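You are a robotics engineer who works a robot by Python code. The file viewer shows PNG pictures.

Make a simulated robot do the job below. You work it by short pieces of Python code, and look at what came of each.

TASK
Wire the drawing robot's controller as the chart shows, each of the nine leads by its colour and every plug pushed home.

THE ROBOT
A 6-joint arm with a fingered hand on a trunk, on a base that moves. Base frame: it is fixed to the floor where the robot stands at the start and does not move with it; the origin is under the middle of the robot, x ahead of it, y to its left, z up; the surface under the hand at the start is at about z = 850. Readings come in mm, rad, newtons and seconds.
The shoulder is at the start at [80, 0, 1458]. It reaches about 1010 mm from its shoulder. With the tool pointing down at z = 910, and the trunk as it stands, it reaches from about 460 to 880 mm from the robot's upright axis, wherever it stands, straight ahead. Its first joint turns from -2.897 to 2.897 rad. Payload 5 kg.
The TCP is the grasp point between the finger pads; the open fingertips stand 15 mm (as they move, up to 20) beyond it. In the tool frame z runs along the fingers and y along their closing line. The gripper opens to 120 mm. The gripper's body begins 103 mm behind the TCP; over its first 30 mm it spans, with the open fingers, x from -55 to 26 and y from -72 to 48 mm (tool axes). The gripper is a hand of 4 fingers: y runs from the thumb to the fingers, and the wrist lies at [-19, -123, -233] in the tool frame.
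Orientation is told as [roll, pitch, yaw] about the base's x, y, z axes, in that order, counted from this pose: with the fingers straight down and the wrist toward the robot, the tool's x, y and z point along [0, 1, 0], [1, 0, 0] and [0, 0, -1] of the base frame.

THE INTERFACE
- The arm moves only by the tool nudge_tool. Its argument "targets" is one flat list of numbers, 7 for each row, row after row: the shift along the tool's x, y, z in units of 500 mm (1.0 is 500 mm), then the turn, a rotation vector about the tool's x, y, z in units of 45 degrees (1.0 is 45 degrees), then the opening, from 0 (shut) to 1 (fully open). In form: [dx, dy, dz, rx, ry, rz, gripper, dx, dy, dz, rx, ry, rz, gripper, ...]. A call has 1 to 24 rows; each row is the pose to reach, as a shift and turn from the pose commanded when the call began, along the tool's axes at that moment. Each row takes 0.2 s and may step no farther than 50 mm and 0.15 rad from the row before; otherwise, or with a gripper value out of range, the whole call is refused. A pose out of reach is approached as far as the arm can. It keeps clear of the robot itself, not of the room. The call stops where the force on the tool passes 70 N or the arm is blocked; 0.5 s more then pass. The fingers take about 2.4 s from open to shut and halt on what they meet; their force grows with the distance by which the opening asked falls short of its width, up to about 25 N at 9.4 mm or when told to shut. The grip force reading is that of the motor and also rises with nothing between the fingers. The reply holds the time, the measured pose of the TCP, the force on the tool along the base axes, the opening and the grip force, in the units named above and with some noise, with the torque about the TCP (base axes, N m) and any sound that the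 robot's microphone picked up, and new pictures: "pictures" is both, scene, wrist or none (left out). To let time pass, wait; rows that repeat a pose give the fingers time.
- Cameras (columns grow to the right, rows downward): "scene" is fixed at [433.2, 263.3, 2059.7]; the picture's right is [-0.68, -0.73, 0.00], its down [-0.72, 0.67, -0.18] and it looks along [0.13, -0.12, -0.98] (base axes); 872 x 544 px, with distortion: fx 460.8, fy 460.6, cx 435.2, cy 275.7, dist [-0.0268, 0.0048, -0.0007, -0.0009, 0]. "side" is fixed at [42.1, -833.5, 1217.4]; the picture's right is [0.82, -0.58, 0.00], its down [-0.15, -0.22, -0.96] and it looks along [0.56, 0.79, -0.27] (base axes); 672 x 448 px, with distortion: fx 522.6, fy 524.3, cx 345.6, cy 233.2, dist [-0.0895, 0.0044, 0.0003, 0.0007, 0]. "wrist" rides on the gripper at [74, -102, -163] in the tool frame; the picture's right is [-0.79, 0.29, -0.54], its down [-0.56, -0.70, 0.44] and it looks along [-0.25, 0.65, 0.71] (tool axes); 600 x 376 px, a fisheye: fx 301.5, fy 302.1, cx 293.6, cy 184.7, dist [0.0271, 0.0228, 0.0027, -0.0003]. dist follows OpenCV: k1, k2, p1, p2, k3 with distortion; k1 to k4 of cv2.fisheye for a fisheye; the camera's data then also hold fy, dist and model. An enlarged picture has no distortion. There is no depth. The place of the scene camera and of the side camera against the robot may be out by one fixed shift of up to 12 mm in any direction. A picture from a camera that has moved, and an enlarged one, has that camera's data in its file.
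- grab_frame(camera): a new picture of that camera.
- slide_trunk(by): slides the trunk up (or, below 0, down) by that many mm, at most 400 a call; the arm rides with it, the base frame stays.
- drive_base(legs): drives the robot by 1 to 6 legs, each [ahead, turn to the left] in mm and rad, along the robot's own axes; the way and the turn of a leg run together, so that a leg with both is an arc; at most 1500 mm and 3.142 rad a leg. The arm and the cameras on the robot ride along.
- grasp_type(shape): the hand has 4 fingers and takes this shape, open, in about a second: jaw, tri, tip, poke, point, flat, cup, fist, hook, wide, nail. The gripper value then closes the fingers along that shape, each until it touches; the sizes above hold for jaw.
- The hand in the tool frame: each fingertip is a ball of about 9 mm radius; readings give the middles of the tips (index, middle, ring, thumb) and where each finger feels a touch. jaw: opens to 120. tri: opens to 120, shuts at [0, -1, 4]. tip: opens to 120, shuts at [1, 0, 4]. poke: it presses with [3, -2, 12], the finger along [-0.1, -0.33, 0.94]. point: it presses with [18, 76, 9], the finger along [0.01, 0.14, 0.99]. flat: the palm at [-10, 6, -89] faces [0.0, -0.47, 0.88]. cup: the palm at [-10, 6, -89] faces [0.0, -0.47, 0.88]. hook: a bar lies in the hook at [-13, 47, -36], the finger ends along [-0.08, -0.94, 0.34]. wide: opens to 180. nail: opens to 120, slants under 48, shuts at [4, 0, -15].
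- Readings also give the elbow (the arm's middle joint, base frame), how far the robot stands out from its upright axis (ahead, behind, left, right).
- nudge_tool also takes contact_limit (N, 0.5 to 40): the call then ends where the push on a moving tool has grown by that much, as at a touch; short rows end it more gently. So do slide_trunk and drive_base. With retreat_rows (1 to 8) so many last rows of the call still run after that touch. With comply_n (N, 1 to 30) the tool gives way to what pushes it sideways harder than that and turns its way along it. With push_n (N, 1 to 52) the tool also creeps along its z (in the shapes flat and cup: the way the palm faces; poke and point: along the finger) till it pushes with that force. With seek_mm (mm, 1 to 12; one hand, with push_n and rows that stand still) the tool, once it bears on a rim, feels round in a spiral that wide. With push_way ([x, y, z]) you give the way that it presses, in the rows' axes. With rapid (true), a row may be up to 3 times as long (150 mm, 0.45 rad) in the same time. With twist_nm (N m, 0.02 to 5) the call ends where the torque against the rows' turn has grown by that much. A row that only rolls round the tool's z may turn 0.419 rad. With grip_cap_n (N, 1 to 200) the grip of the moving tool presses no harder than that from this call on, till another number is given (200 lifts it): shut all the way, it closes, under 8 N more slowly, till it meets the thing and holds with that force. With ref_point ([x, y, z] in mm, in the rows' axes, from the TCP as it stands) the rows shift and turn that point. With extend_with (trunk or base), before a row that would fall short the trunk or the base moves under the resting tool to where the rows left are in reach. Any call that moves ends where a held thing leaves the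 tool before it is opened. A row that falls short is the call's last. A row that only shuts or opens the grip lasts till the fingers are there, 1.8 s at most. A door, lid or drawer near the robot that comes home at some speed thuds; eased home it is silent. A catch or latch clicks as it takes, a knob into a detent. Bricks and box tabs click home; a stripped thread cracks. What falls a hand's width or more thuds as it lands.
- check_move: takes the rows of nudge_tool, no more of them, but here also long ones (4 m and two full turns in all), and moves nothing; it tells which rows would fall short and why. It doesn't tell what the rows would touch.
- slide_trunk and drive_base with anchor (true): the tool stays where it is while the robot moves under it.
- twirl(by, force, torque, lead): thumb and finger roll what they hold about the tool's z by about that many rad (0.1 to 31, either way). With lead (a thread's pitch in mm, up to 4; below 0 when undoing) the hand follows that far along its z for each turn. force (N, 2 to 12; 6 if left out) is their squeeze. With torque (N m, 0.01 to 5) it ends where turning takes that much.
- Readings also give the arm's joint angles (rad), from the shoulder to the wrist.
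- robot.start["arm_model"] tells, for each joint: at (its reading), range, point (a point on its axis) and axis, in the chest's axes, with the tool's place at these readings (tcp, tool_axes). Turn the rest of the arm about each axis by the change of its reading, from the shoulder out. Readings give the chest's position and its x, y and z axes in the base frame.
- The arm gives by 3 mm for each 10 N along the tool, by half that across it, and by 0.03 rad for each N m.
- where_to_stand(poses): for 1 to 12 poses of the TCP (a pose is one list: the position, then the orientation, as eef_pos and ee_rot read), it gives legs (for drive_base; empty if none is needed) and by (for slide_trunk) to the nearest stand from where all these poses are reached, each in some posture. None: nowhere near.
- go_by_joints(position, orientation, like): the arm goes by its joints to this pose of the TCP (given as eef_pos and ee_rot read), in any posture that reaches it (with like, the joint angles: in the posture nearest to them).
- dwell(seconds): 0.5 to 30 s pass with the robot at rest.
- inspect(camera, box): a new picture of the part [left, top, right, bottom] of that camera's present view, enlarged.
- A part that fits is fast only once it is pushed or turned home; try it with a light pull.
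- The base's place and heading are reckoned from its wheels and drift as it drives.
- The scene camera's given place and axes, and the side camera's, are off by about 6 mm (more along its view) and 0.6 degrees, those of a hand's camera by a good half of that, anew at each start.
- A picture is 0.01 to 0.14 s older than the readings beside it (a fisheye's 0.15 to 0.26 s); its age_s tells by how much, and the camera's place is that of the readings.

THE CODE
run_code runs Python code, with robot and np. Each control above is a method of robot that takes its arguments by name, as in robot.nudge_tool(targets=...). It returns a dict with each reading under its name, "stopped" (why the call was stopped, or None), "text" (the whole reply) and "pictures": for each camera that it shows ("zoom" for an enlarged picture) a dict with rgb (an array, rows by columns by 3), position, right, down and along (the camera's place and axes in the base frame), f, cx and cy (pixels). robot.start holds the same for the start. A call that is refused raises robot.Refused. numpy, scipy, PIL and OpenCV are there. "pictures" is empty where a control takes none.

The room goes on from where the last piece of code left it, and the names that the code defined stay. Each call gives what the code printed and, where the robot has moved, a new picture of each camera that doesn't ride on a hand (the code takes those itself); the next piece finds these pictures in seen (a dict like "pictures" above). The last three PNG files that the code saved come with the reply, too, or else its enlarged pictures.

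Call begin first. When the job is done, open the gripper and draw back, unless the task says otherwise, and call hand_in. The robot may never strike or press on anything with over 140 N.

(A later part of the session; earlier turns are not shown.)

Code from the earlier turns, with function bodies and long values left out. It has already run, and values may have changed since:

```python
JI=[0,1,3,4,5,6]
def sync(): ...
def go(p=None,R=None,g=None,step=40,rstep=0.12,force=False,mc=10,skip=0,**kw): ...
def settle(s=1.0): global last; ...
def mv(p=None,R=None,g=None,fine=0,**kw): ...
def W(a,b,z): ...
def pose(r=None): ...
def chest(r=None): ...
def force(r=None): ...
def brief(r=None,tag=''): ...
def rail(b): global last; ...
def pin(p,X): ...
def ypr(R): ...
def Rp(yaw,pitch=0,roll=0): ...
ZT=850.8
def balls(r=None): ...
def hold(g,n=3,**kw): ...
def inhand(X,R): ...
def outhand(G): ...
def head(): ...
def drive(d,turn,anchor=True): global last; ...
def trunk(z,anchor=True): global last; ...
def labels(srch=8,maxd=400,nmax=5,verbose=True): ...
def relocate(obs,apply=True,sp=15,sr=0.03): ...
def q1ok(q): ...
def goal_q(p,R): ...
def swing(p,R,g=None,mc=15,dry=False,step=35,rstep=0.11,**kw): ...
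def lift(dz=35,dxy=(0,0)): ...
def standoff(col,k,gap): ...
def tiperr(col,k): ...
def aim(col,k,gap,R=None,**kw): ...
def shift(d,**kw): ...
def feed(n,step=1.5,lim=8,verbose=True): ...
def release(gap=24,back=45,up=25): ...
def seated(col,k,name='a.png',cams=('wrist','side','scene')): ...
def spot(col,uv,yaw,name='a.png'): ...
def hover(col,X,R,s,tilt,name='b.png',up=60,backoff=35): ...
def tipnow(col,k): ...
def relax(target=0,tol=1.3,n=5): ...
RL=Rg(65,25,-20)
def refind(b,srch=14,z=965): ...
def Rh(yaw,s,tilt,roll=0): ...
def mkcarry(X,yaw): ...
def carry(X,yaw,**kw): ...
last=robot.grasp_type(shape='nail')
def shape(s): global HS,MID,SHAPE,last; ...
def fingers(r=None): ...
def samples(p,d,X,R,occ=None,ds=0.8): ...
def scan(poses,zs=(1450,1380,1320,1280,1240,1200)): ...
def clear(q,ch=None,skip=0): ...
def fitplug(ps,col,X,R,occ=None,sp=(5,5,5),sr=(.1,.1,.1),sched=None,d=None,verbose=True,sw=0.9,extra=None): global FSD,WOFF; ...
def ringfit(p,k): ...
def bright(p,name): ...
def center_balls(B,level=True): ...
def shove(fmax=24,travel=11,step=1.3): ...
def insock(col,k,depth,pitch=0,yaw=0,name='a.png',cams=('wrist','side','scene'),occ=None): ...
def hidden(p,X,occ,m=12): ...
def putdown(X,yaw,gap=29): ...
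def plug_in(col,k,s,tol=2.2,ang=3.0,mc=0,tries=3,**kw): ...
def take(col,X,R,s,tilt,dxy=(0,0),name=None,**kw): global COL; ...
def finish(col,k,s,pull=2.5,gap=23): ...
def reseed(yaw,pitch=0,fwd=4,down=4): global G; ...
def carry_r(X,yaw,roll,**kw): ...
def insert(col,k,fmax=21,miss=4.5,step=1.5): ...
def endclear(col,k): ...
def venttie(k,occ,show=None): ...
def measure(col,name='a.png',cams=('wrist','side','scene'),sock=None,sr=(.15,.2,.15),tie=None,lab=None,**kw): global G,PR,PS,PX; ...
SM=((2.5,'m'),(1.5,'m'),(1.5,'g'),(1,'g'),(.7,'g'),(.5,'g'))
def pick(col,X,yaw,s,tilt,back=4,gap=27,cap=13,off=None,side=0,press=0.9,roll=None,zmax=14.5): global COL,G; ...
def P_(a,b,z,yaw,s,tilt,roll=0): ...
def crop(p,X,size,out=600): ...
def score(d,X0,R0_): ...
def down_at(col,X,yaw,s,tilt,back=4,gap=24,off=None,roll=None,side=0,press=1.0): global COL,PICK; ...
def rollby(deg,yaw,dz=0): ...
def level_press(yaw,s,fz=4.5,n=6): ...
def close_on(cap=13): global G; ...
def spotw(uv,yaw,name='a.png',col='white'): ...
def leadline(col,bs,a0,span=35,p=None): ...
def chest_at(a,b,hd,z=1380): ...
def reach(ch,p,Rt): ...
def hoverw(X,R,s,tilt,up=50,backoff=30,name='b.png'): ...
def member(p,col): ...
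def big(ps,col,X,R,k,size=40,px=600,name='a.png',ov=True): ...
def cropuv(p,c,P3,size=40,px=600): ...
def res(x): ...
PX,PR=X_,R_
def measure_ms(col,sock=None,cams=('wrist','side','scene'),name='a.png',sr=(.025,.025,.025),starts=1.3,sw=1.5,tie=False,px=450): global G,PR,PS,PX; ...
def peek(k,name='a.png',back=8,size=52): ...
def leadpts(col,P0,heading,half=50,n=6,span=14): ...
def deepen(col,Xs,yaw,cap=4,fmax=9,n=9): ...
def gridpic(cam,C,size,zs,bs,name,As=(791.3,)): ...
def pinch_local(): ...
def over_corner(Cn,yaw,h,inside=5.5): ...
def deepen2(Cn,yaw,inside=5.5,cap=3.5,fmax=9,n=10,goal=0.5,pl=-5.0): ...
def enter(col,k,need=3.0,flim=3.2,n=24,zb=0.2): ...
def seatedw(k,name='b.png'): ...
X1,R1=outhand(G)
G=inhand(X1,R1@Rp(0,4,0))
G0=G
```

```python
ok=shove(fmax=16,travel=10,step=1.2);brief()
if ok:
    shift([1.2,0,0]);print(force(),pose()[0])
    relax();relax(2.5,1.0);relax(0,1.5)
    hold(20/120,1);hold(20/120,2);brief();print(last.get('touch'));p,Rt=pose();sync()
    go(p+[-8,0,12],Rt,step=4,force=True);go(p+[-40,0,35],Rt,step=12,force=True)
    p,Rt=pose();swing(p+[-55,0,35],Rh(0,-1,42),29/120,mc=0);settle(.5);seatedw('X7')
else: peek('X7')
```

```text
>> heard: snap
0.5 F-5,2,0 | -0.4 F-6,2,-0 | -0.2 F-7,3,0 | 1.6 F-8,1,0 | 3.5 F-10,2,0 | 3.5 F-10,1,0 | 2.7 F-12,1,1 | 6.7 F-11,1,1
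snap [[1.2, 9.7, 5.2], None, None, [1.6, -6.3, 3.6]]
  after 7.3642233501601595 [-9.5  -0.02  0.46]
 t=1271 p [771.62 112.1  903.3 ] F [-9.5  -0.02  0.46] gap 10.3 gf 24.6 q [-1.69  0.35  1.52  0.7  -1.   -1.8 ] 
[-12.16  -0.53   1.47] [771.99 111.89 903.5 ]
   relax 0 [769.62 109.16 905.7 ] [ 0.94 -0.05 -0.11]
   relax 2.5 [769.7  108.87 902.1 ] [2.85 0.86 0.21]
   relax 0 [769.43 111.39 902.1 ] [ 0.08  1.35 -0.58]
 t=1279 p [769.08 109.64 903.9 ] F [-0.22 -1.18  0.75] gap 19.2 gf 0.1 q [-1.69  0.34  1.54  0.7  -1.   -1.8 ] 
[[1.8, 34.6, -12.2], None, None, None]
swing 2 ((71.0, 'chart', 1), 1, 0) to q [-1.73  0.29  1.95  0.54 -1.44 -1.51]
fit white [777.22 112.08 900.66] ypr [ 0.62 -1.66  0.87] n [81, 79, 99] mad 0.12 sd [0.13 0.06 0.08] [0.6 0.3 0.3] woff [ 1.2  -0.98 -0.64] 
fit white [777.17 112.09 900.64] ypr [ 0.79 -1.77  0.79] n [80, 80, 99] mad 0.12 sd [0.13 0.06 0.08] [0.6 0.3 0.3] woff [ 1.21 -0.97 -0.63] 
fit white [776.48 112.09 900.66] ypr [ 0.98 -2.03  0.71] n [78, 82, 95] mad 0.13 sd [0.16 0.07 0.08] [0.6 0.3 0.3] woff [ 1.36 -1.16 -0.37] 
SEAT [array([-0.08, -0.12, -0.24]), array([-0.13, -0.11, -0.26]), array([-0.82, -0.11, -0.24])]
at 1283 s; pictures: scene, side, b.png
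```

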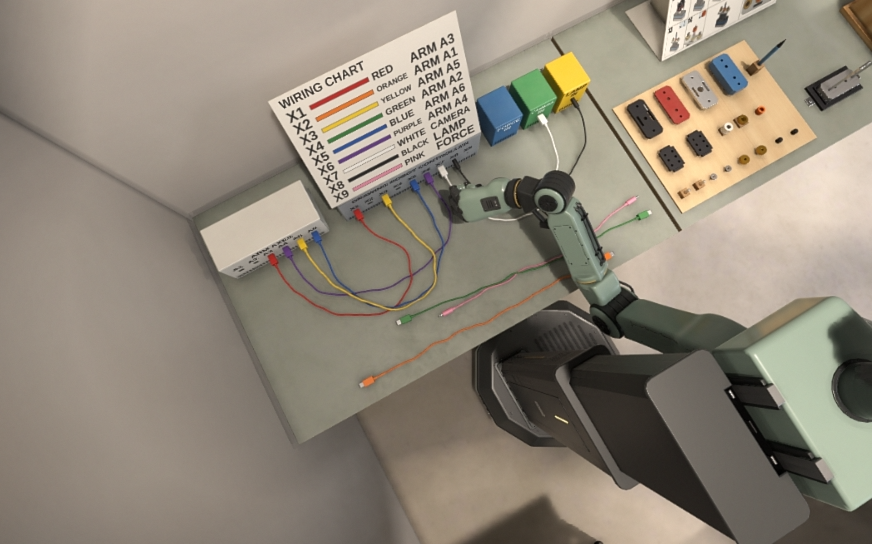

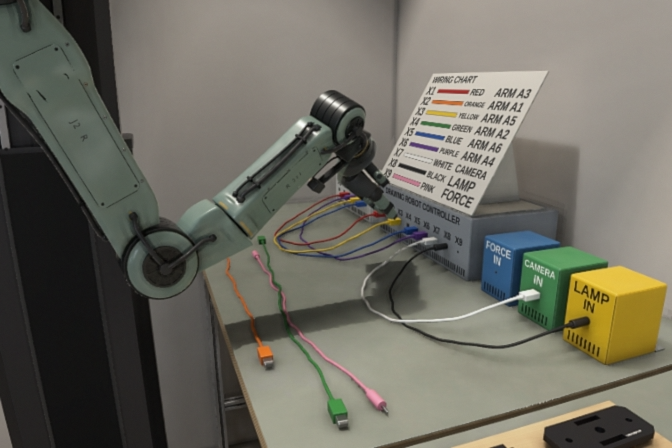

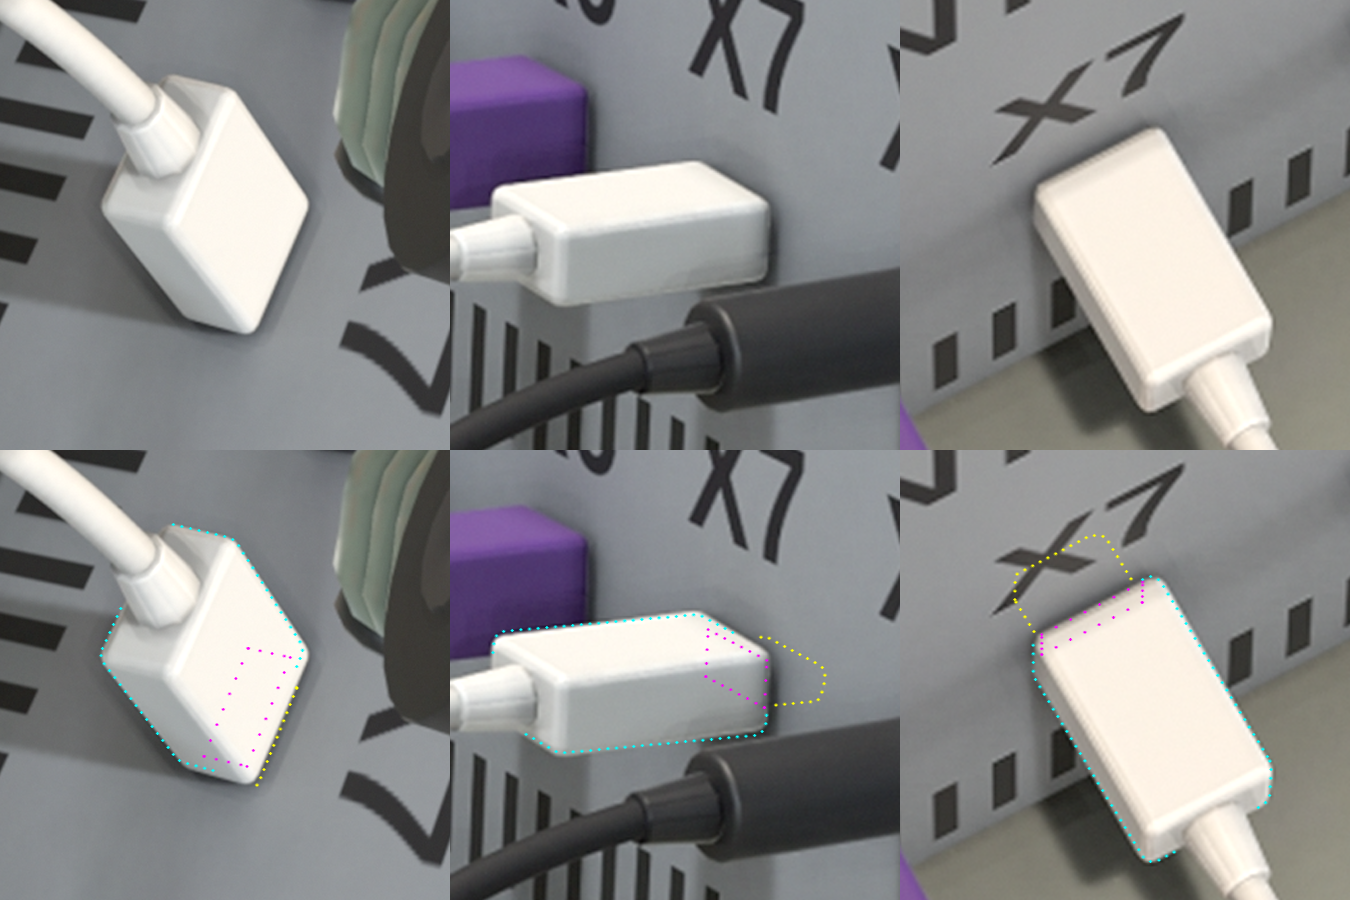

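```python
XG,RG=spot('green',(405,320),85,'a.png');XO,RO=spot('orange',(367,381),92,'b.png')
yg,yo=ypr(RG)[0],ypr(RO)[0]
T=[('gL',P_(XG[0],XG[1]-4,861,yg,-1,44,5)),('gLup',P_(XG[0],XG[1]-4,905,yg,-1,44,5)),('A2',P_(772,654,905,0,-1,44,5)),('oL',P_(XO[0],XO[1]-4,861,yo,-1,44,5)),('oLup',P_(XO[0],XO[1]-4,905,yo,-1,44,5)),('A1',P_(772,696,905,0,-1,44,5))]
for b,hd,z in ((60,-62,1380),(100,-62,1380),(140,-62,1380),(180,-62,1380),(100,-55,1340)):
    ch=chest_at(90,b,hd,z);print(b,hd,z)
    for k,(p,Rt) in T:
        q=reach(ch,p,Rt);print('   ',k,'--' if q is None else (q[JI],clear(q,ch,2)))
```

```text
fit green [480.91 385.51 857.8 ] ypr [83.25 -0.06 -0.04] n [127] mad 0.17 sd [0.07 0.13 0.05] [0.5 0.6 0.3] woff [0. 0. 0.] 
fit orange [386.41 542.45 857.8 ] ypr [88.82  0.07 -0.54] n [129] mad 0.07 sd [0.06 0.11 0.05] [0.4 0.6 0.3] woff [0. 0. 0.] 
60 -62 1380
    gL (array([-1.53,  0.34,  1.42,  1.05, -1.88, -2.48]), (14.8, 'table', 2))
    gLup (array([-1.53,  0.36,  1.52,  1.09, -1.94, -2.37]), (58.8, 'table', 2))
    A2 --
    oL (array([-1.87,  0.43,  1.27,  1.03, -1.64, -2.4 ]), (14.8, 'table', 2))
    oLup (array([-1.87,  0.44,  1.39,  1.04, -1.71, -2.29]), (58.8, 'table', 2))
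    A1 --
100 -62 1380
    gL (array([-1.45,  0.3 ,  1.48,  1.06, -1.95, -2.5 ]), (14.8, 'table', 2))
    gLup --
    A2 --
    oL (array([-1.82,  0.36,  1.39,  1.04, -1.71, -2.39]), (14.8, 'table', 2))
    oLup (array([-1.82,  0.37,  1.5 ,  1.06, -1.77, -2.28]), (58.8, 'table', 2))
    A1 --
140 -62 1380
    gL --
    gLup --
    A2 (array([-1.83,  0.84,  0.66,  0.11, -0.49, -1.07]), (12.2, 'arm', 8))
    oL (array([-1.76,  0.29,  1.49,  1.05, -1.78, -2.39]), (14.8, 'table', 2))
    oLup (array([-1.76,  0.31,  1.6 ,  1.07, -1.84, -2.28]), (58.8, 'table', 2))
    A1 --
180 -62 1380
    gL --
    gLup --
    A2 (array([-1.79,  0.72,  0.89,  0.16, -0.6 , -1.13]), (12.2, 'arm', 8))
    oL (array([-1.69,  0.23,  1.58,  1.06, -1.85, -2.4 ]), (14.8, 'table', 2))
    oLup (array([-1.69,  0.25,  1.68,  1.1 , -1.9 , -2.29]), (58.8, 'table', 2))
    A1 (array([-1.84,  0.85,  0.65,  0.11, -0.48, -1.07]), (9.7, 'wall', 10))
100 -55 1340
    gL --
    gLup --
    A2 (array([-1.76,  0.91,  0.64,  0.03, -0.53, -0.97]), (12.2, 'arm', 8))
    oL (array([-1.7 ,  0.35,  1.53,  1.06, -1.77, -2.28]), (14.8, 'table', 2))
    oLup (array([-1.7 ,  0.37,  1.62,  1.08, -1.83, -2.17]), (58.8, 'table', 2))
    A1 --
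at 1283 s; pictures: a.png, b.png
```

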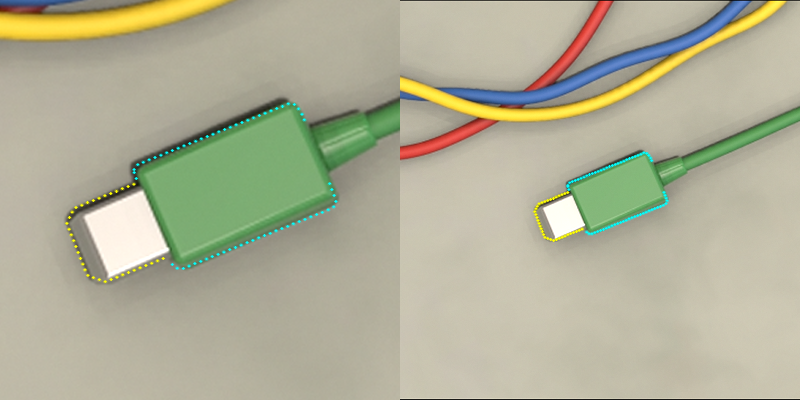

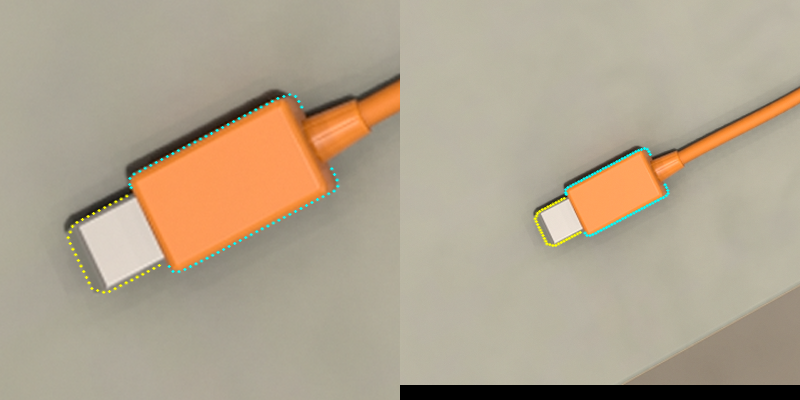

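```python
swing(W(600,-80,1010),RL,29/120);trunk(1380);rail(232);drive(0,-62-head());refind(330);brief()
T=[('gLn',P_(XG[0],XG[1]-4,861,yg,1,36,0)),('gL2n',P_(490,600,861,75,1,36,0)),('gL2m',P_(490,600,861,80,-1,44,5)),('A2',P_(772,654,905,0,-1,44,5)),('oL',P_(XO[0],XO[1]-4,861,yo,-1,44,5)),('oLup',P_(XO[0],XO[1]-4,895,yo,-1,44,5)),('A1',P_(772,696,905,0,-1,44,5)),('Rm',P_(480,100,861,-95,-1,44,5)),('X4',P_(772,238,905,0,-1,44,5))]
for k,(p,Rt) in T:
    q=reach(chest(),p,Rt);print('   ',k,'--' if q is None else (q[JI],clear(q,None,2)))
```

```text
swing 20 ((85.5, 'table', 20), 1, 0) to q [-1.49 -0.05  2.38  0.04 -1.25  0.44]
trunk 1378.0 tcp [ 602.01  -79.   1009.  ] 
rail [  92.39  233.28 1377.7 ] head -90.0 
base [  92.05  231.52 1378.2 ] head -61.6 tcp [ 602.47  160.38 1008.8 ] 
swing 6 ((90.9, 'table', 0), 1, 0) to q [-1.55 -0.1   2.22 -0.5  -1.16  0.95]
reloc [ 0.36 -7.45 -0.41] deg -0.24 rms 0.06
reloc [-0.17  0.04 -0.31] deg -0.00 rms 0.05
base [  91.56  227.13 1378.2 ] head -61.8
 t=1298 p [619.67 324.42 964.8 ] F [-0.08  0.19 -0.35] gap 30.8 gf 0.1 q [-1.55 -0.1   2.22 -0.5  -1.16  0.95] 
    gLn (array([-1.5 , -0.37,  2.22,  0.07, -0.98,  0.8 ]), (13.1, 'table', 8))
    gL2n --
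    gL2m (array([-1.6 ,  0.39,  1.35,  1.04, -1.75, -2.43]), (14.8, 'table', 2))
    A2 (array([-1.73,  0.62,  1.1 ,  0.22, -0.71, -1.2 ]), (12.2, 'arm', 8))
    oL (array([-1.6 ,  0.17,  1.67,  1.08, -1.93, -2.42]), (14.8, 'table', 2))
    oLup (array([-1.6 ,  0.18,  1.75,  1.11, -1.98, -2.33]), (48.8, 'table', 2))
    A1 (array([-1.78,  0.71,  0.93,  0.16, -0.63, -1.13]), (9.8, 'wall', 10))
    Rm (array([-1.52, -0.28,  2.14, -0.97, -1.49,  0.24]), (14.8, 'table', 2))
    X4 (array([-0.98,  0.29,  1.62,  0.79, -1.25, -1.84]), (7.3, 'chart', 7))
at 1298 s; pictures: scene, side, 2282_zoom.png, 2283_zoom.png, 2284_zoom.png
```

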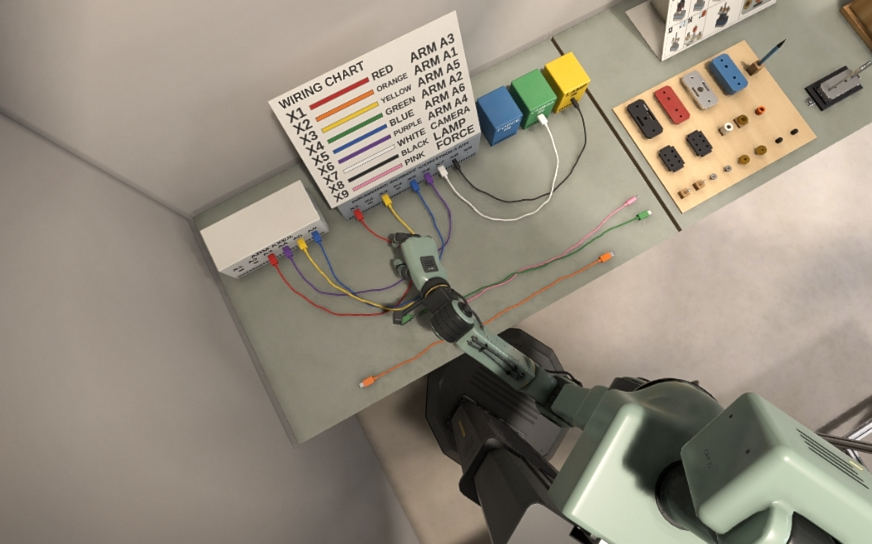

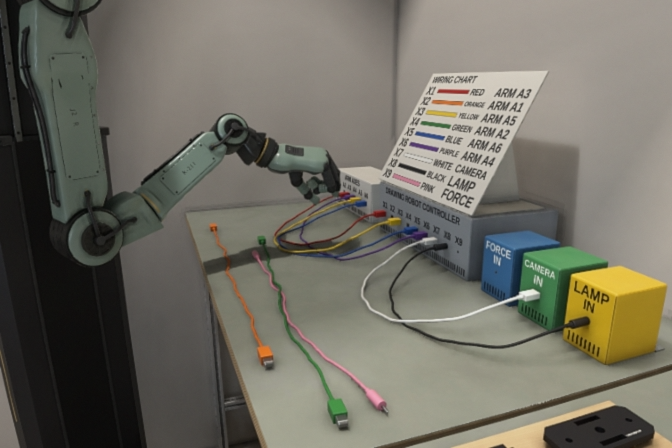

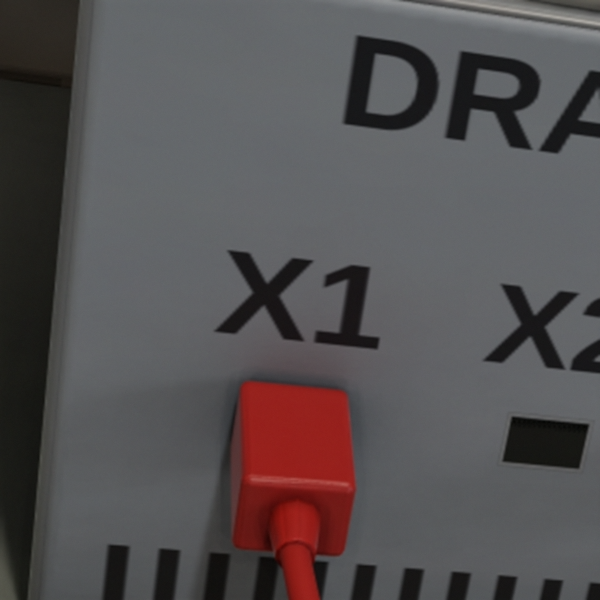

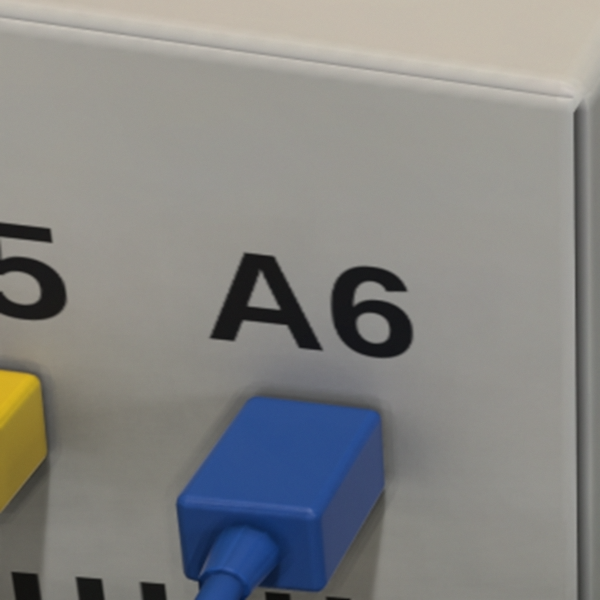

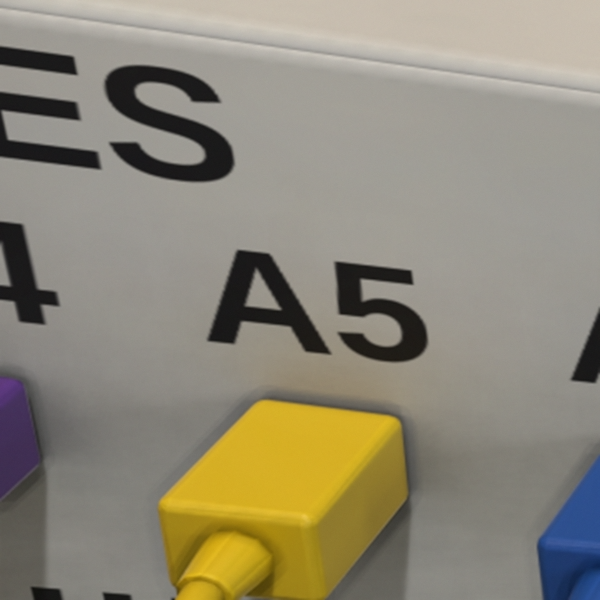

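```python
for (a,b) in ((460,500),(470,530),(485,550),(500,570)):
    o=[]
    for nm,P in (('n80',P_(a,b,865,80,1,36,0)),('m80',P_(a,b,861,80,-1,44,5)),('m88',P_(a,b,861,88,-1,44,5)),('m80up',P_(a,b,895,80,-1,44,5))):
        q=reach(chest(),*P);o.append(nm+('--' if q is None else str(q[JI][[0,4,5]])))
    print(a,b,*o)
COL='green';X,R=hover('green',XG,RG,1,36)
```

```text
460 500 n80[-1.97 -1.11  1.36] m80[-1.45 -1.93 -2.43] m88-- m80up[-1.45 -1.97 -2.34]
470 530 n80[-2.01 -1.13  1.39] m80[-1.5  -1.87 -2.43] m88[-1.51 -1.97 -2.52] m80up[-1.5  -1.92 -2.34]
485 550 n80[-2.01 -1.14  1.39] m80[-1.52 -1.84 -2.44] m88[-1.53 -1.93 -2.54] m80up[-1.52 -1.89 -2.35]
500 570 n80[-2.01 -1.13  1.39] m80[-1.54 -1.81 -2.45] m88[-1.55 -1.9  -2.56] m80up[-1.54 -1.85 -2.37]
swing 5 ((53.3, 'table', 1), 1, 0) to q [-1.37 -0.38  2.39  0.16 -1.17  0.69]
 t=1300 p [476.52 346.22 919.4 ] F [ 0.03  0.03 -0.21] gap 30.7 gf 0.1 q [-1.37 -0.38  2.39  0.16 -1.17  0.68] 
fit green [481.21 385.7  856.98] ypr [83.35 -3.07 -2.4 ] n [114, 66, 126] mad 0.10 sd [0.06 0.11 0.18] [0.6 0.6 0.2] woff [-2.63 -1.1   1.05]
at 1300 s; pictures: scene, side, b.png
```

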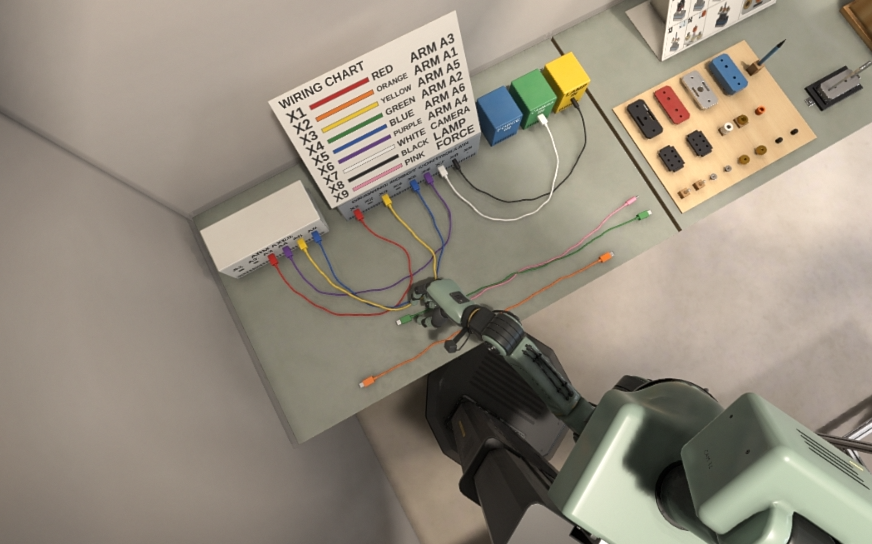

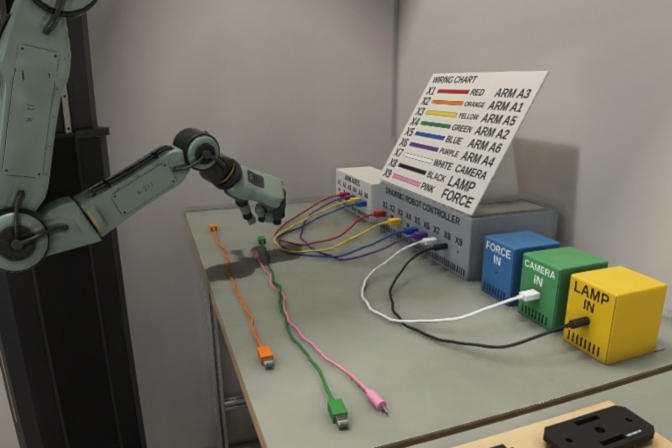

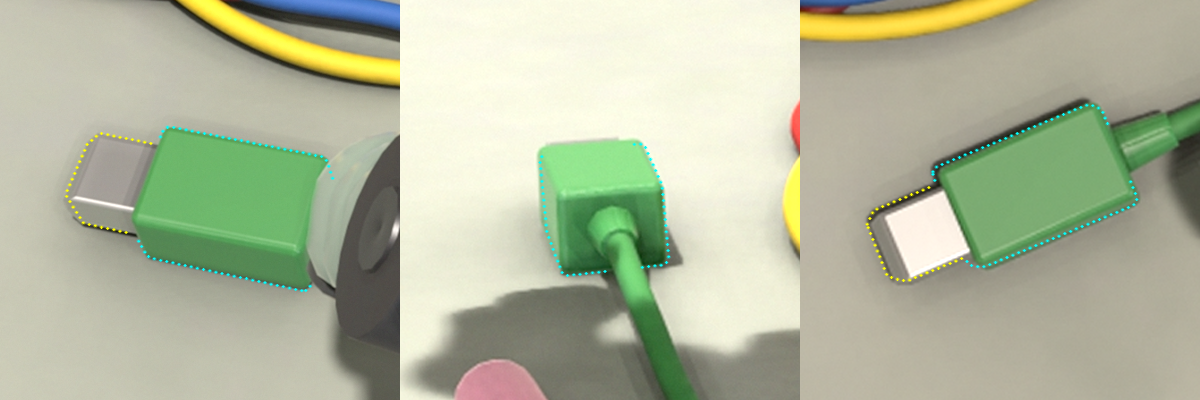

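```python
X[2]=ZT+7;yw=83.3
down_at('green',X,yw,1,36,back=2,gap=25,off=[-1.5,-0.5,0],roll=0)
level_press(yw,1,fz=3.5,n=3)
close_on(13)
p,Rt=pose();mv(p+[0,0,12],Rt,step=4,mc=-20);settle(.6);brief();assert last['finger_gap']>5
measure('green',name='a.png')
for P,yy in (((487,450),84),((494,510),82),((503,570),78)):
    carry(W(*P,868),yy,mc=-20,step=10);assert last['finger_gap']>5
putdown((503,570),78,gap=28)
```

```text
>> stopped in row 6: the force on the tool changed by as much as was asked; the commanded pose now lies on the row's line, as far along as the tool got
down [501.68 380.16 862.23] [459.94 386.41 861.74] want [479.48 383.21] [ 0.28 -0.55  1.86] [None, None, None, [-6.8, -25.3, 15.0]]
  roll 1.5 [496.02 380.24 862.74] [462.74 384.89 863.77] [ 0.15 -0.1   2.29] [[0.5, 8.2, 3.8], None, None, [-1.2, -12.0, 6.2]]
  roll 0 [499.59 379.36 861.35] [459.62 385.62 863.88] [0.07 0.04 3.33] [[-5.5, 21.4, 14.6], None, None, [-6.5, -23.1, 13.8]]
shut [493.31 381.03 862.73] [462.88 384.69 862.75] gap 15.8 13.1 [-0.21 -0.    2.25] [[2.8, 7.7, 4.2], None, None, [0.2, -10.0, 5.3]]
 t=1313 p [479.71 380.02 876.8 ] F [-0.23 -0.05  0.18] gap 16.2 gf 5.8 q [-1.5  -0.36  2.26  0.07 -1.05  0.81] 
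fit green [479.95 385.64 868.79] ypr [85.44 -0.87 -2.46] n [92, 34, 103] mad 0.08 sd [0.07 0.11 0.2 ] [0.7 0.6 0.3] woff [-0.23 -1.09 -1.62] 
  moved in hand [ 0.09 -0.04 -1.4 ] [-2.66  0.72  2.21]  pinch at [-3.07  0.06  5.72]
 t=1314 p [485.04 445.79 875.  ] F [-0.54  0.47  0.  ] gap 15.3 gf 5.5 q [-1.71 -0.25  2.18 -0.1  -1.12  1.06] 
 t=1316 p [492.36 501.84 876.1 ] F [0.52 0.76 0.2 ] gap 15.3 gf 5.8 q [-1.86 -0.14  2.09 -0.24 -1.16  1.26] 
 t=1318 p [505.1  566.61 875.9 ] F [-0.78  0.2  -0.3 ] gap 15.3 gf 6.1 q [-2.    0.    1.94 -0.39 -1.22  1.46] 
  >> stopped in row 8: the force on the tool changed by as much as was asked; the commanded pose now lies on the row's line, as far along as the tool got
 t=1321 p [502.85 562.27 865.2 ] F [-0.01  0.41  1.1 ] gap 15.3 gf 7.1 q [-2.   -0.01  1.93 -0.4  -1.19  1.47] STOP: stopped in row 8: the force on the tool changed by as much as was asked; the commanded pose now lies on the row's line, as far along as the tool got
at 1325 s; pictures: scene, side, a.png
```

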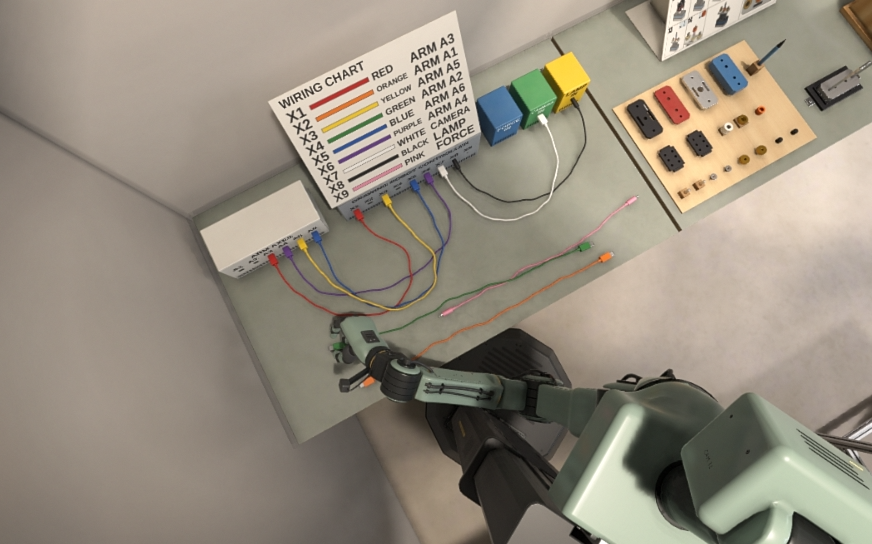

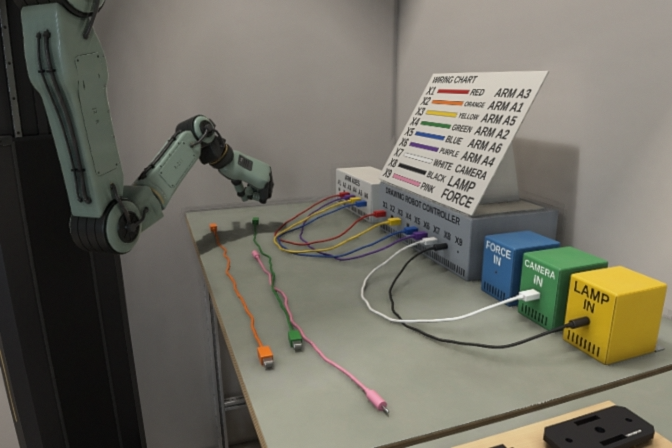

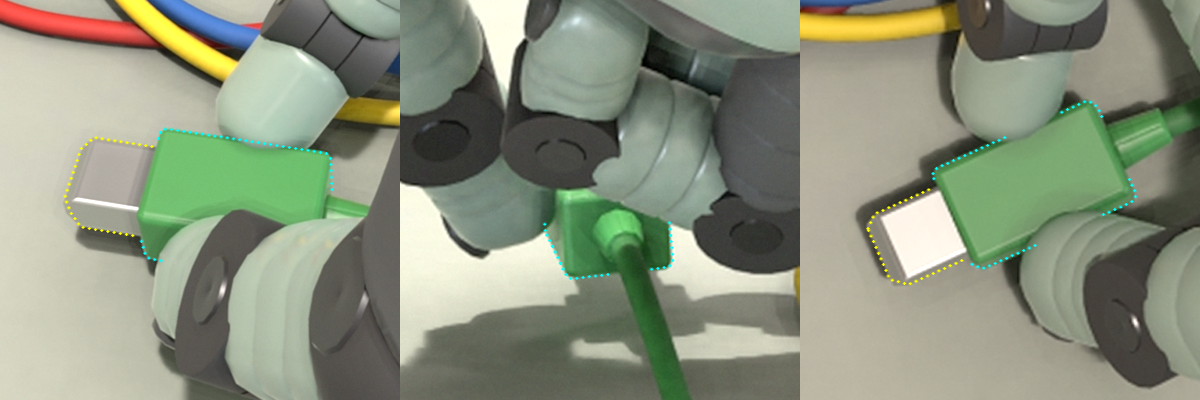

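```python
p,Rt=pose();mv(p+[20,-60,80],Rt,29/120)
swing(W(600,480,1000),Rh(0,-1,44),29/120);settle(.5)
X,R=spot('green',(336,348),78,'a.png')
X,R=hover('green',X,R,-1,44,up=45,backoff=30)
```

```text
swing 30 ((97.8, 'table', 20), 1, 0) to q [-1.63  0.16  2.15  0.23 -1.37 -1.22]
fit green [503.44 569.21 857.8 ] ypr [74.32  0.   -0.63] n [132] mad 0.15 sd [0.07 0.11 0.05] [0.5 0.6 0.3] woff [0. 0. 0.] 
swing 13 ((39.7, 'table', 1), 1, 0) to q [-1.52  0.28  1.67  1.01 -1.84 -2.3 ]
 t=1337 p [494.08 539.18 907.9 ] F [-0.1   0.32  0.05] gap 27.0 gf 0.0 q [-1.52  0.28  1.68  1.01 -1.83 -2.3 ] 
fit green [503.11 569.19 857.8 ] ypr [75.72 -0.   -0.92] n [98, 67, 100] mad 0.06 sd [0.06 0.12 0.15] [0.5 0.3 0.2] woff [ 0.98  1.28 -1.99]
at 1337 s; pictures: scene, side, a.png, b.png
```

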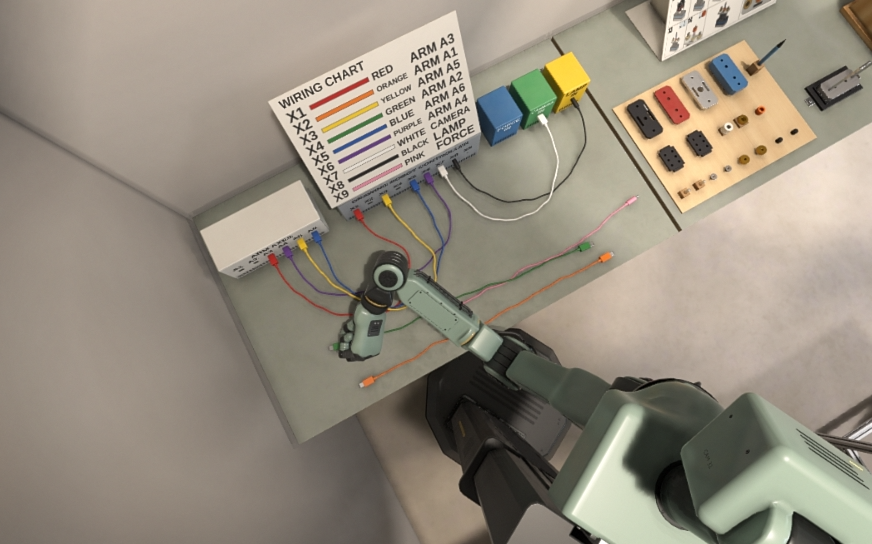

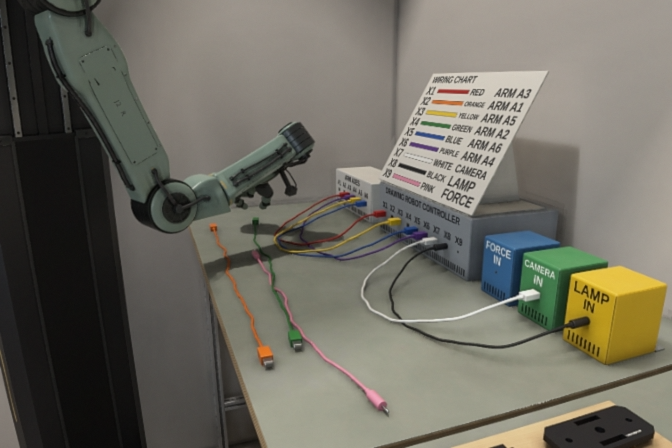

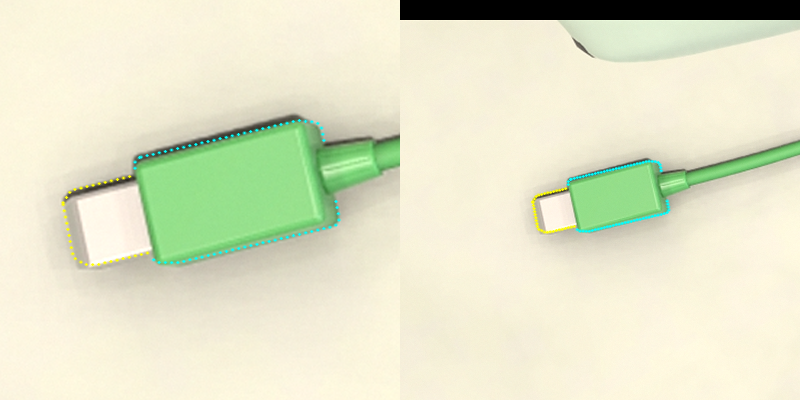

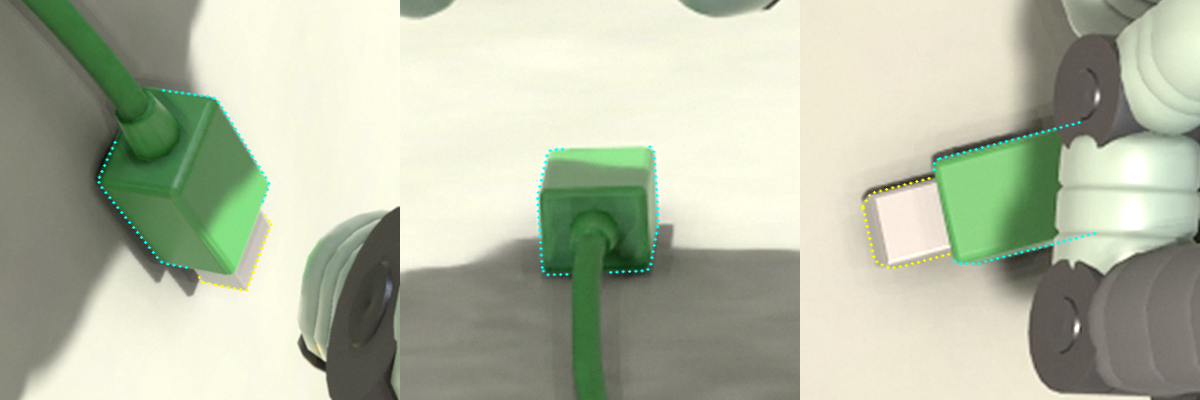

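```python
def takem(col,X,yw,tilt=46,back=5,off=(0,0,0),gap=25,cams=('wrist','side','scene')):
    down_at(col,X,yw,-1,tilt,back=back,gap=gap,off=off,roll=2.5,press=0.8)
    level_press(yw,-1,fz=3.5,n=3);close_on(13)
    p,Rt=pose();mv(p+[0,0,12],Rt,step=4,mc=-20);mv(p+[0,0,24],Rt,step=8,mc=-20);settle(.6);brief();assert last['finger_gap']>5
    hold(0,4,grip_cap_n=25);measure(col,name='a.png',cams=cams);print([PR.T@(b-PX) for b in balls()])
takem('green',X,75.3,off=(0.4,0.4,0));endclear('green','A2')
```

```text
>> stopped in row 6: the force on the tool changed by as much as was asked; the commanded pose now lies on the row's line, as far along as the tool got
down [478.41 571.27 860.89] [522.55 558.15 860.86] want [502.24 564.76] [-0.3  -0.56  2.59] [None, None, None, [3.6, -26.7, 16.6]]
  roll -1.5 [478.34 571.11 861.21] [520.94 557.52 862.02] [-0.79  0.02  2.31] [None, None, None, [4.1, -25.9, 15.5]]
  roll -1.5 [479.67 569.52 861.3 ] [522.41 557.39 861.41] [-0.6   0.23  3.02] [[5.3, 22.4, 14.4], None, None, [4.7, -26.9, 14.7]]
shut [483.69 568.03 859.3 ] [513.39 558.49 862.54] gap 21.3 12.9 [-0.69  0.13  3.38] [[2.0, 12.2, 5.5], None, None, [0.4, -6.6, 2.2]]
 t=1350 p [499.12 562.3  887.9 ] F [-0.08 -0.42 -0.15] gap 17.5 gf 5.8 q [-1.54  0.29  1.58  1.01 -1.76 -2.38] 
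fit green [500.26 570.35 881.71] ypr [75.14  0.55 -3.29] n [48, 45, 61] mad 0.07 sd [0.08 0.18 0.15] [0.7 0.4 0.3] woff [-0.46 -0.38 -1.82] 
  moved in hand [-0.83  3.03  0.63] [-3.24 -0.67 -0.18]  pinch at [-5.55 -0.74  3.29]
[array([-5.03, 14.74,  3.13]), array([ -6.07, -16.21,   3.45])]
at full depth [-1.74  0.62  1.09  0.17 -0.7  -1.19] 0.0 (2.8, 'arm', 1) (49.8, 'arm', 10)
at 1351 s; pictures: scene, side, a.png
```

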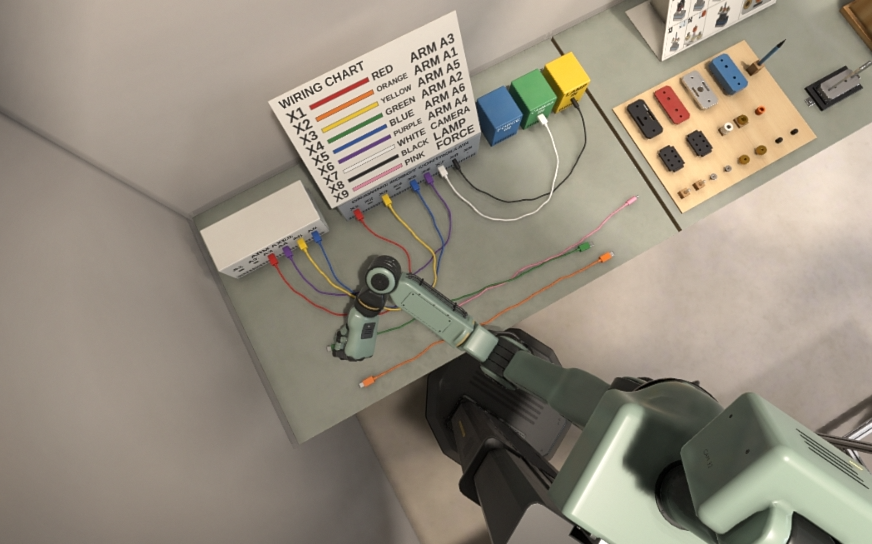

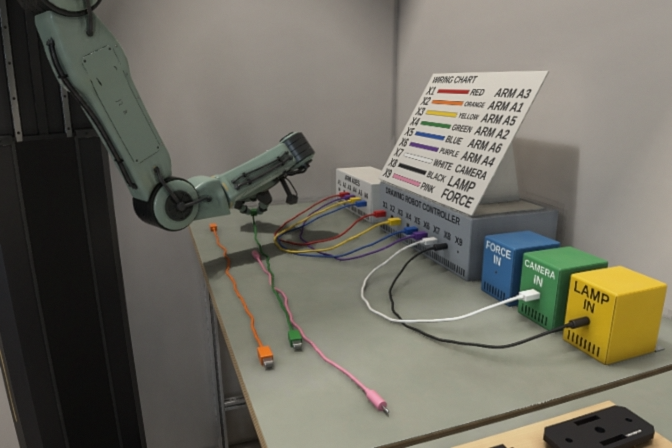

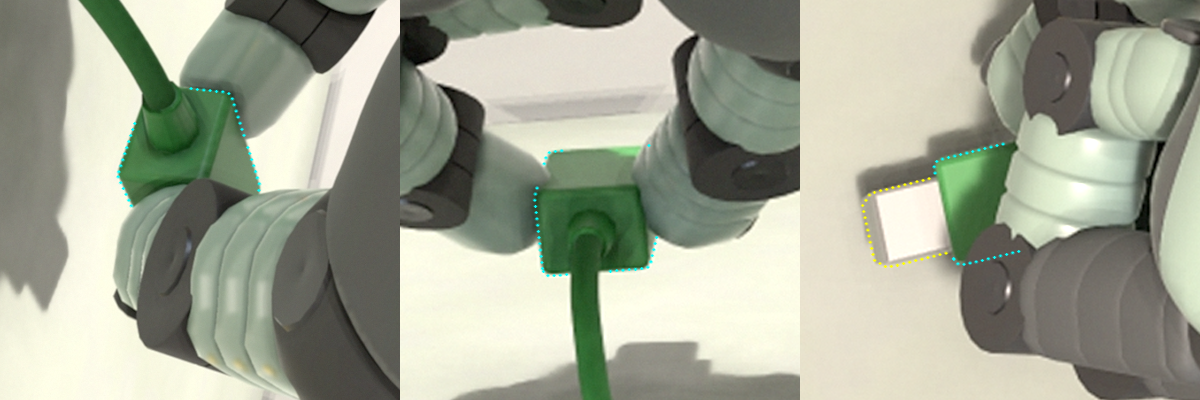

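```python
carry(W(560,635,905),52,step=12);carry(W(640,665,918),22,step=12);carry(W(715,656,912),0,step=12);assert last['finger_gap']>5
aim('green','A2',14);settle(.6)
measure('green',sock='A2',tie='vent',cams=('wrist','side','scene'),sched=((4,'m'),)+SM);brief()
```

```text
t=1352 p [556.34 626.15 912.2 ] F [-0.46 -0.23 -1.6 ] gap 14.7 gf 11.1 q [-1.64  0.34  1.57  0.9  -1.41 -2.05] 
 t=1355 p [631.61 661.93 923.5 ] F [ 0.03 -0.51 -1.2 ] gap 15.0 gf 10.9 q [-1.77  0.38  1.53  0.48 -1.01 -1.54] 
 t=1356 p [707.66 651.93 918.2 ] F [-0.38  0.62 -0.8 ] gap 15.5 gf 10.8 q [-1.81  0.48  1.36  0.06 -0.83 -1.06] 
  face seen off by [-0.5  -0.13 -1.28] score 0.54
fit green [749.88 656.49 901.39] ypr [-1.14  2.41 -1.09] n [42, 73, 54] mad 0.06 sd [0.12 0.21 0.12] [0.6 0.4 0.7] woff [ 0.43 -0.76 -1.44] 
  moved in hand [ 0.49  1.12 -0.02] [-1.52 -2.4  -1.24]  pinch at [-5.75 -1.41  2.67]
  TIP-SOCKET [-14.45   1.74   1.63] ypr [-1.14  2.41 -1.09]
 t=1359 p [741.38 654.   907.6 ] F [-0.23  0.03 -0.09] gap 15.1 gf 11.6 q [-1.76  0.55  1.22  0.13 -0.75 -1.14]
at 1359 s; pictures: scene, side, a.png
```

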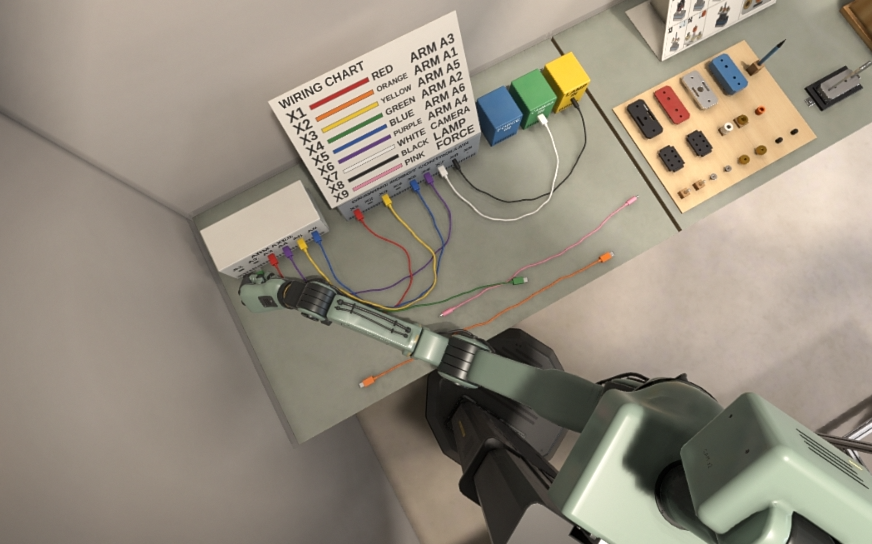

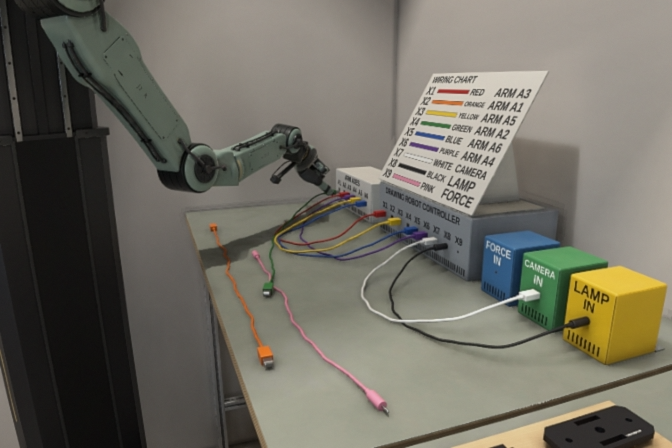

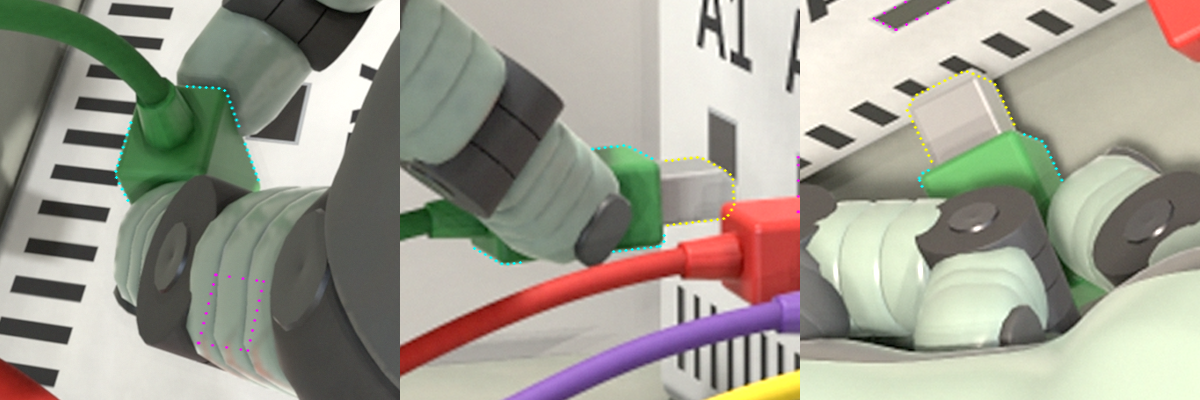

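```python
def seat_big(col,k,s=-1,cams=('wrist','side','scene'),tie=None,gap=22):
    for i in range(2):
        aim(col,k,7,mc=-3);settle(.6)
        measure(col,sock=k,tie=tie,cams=cams,sched=((3,'m'),)+SM,sr=(.05,.05,.05))
        e=tipnow(col,k);a=ypr(PR)
        if np.abs(e[1:]).max()<2.4 and np.abs(a).max()<2.5: break
    else: print('not aligned');return False
    if insert(col,k): finish(col,k,s,gap=gap);return True
    peek(k);return False
seat_big('green','A2')
```

```text
fit green [760.7  656.06 902.44] ypr [-3.19  2.86 -0.94] n [36, 34, 49] mad 0.09 sd [0.13 0.24 0.27] [1.  0.9 0.8] woff [ 0.61 -2.05 -2.17] 
  moved in hand [3.18 1.52 0.66] [-0.86 -2.85 -3.09]  pinch at [-8.65 -3.44  2.4 ]
  TIP-SOCKET [-3.68  0.35  2.89] ypr [-3.19  2.86 -0.94]
fit green [753.74 652.81 901.89] ypr [-0.61  1.85 -1.81] n [43, 39, 35] mad 0.10 sd [0.16 0.28 0.17] [0.8 0.5 0.8] woff [ 1.05 -1.71 -2.15] 
  moved in hand [-3.66 -2.1  -0.35] [-1.98 -1.34 -0.59]  pinch at [-4.91 -1.48  2.82]
  TIP-SOCKET [-10.58  -1.69   1.86] ypr [-0.61  1.85 -1.81]
-4.7(-2.6,1.4)F-0,-0,-0 -2.2(-1.0,-1.5)F-0,-0,-1 0.0(1.2,-0.7)F0,0,-0 -0.3(-0.1,-0.6)F-3,0,0 0.7(0.5,-1.0)F-4,1,1 0.6(1.0,-1.1)F-6,-0,1
NO SNAP [[2.8, 9.7, 3.9], None, None, [1.8, -6.9, 3.2]]
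at 1368 s; pictures: scene, side, a.png
```

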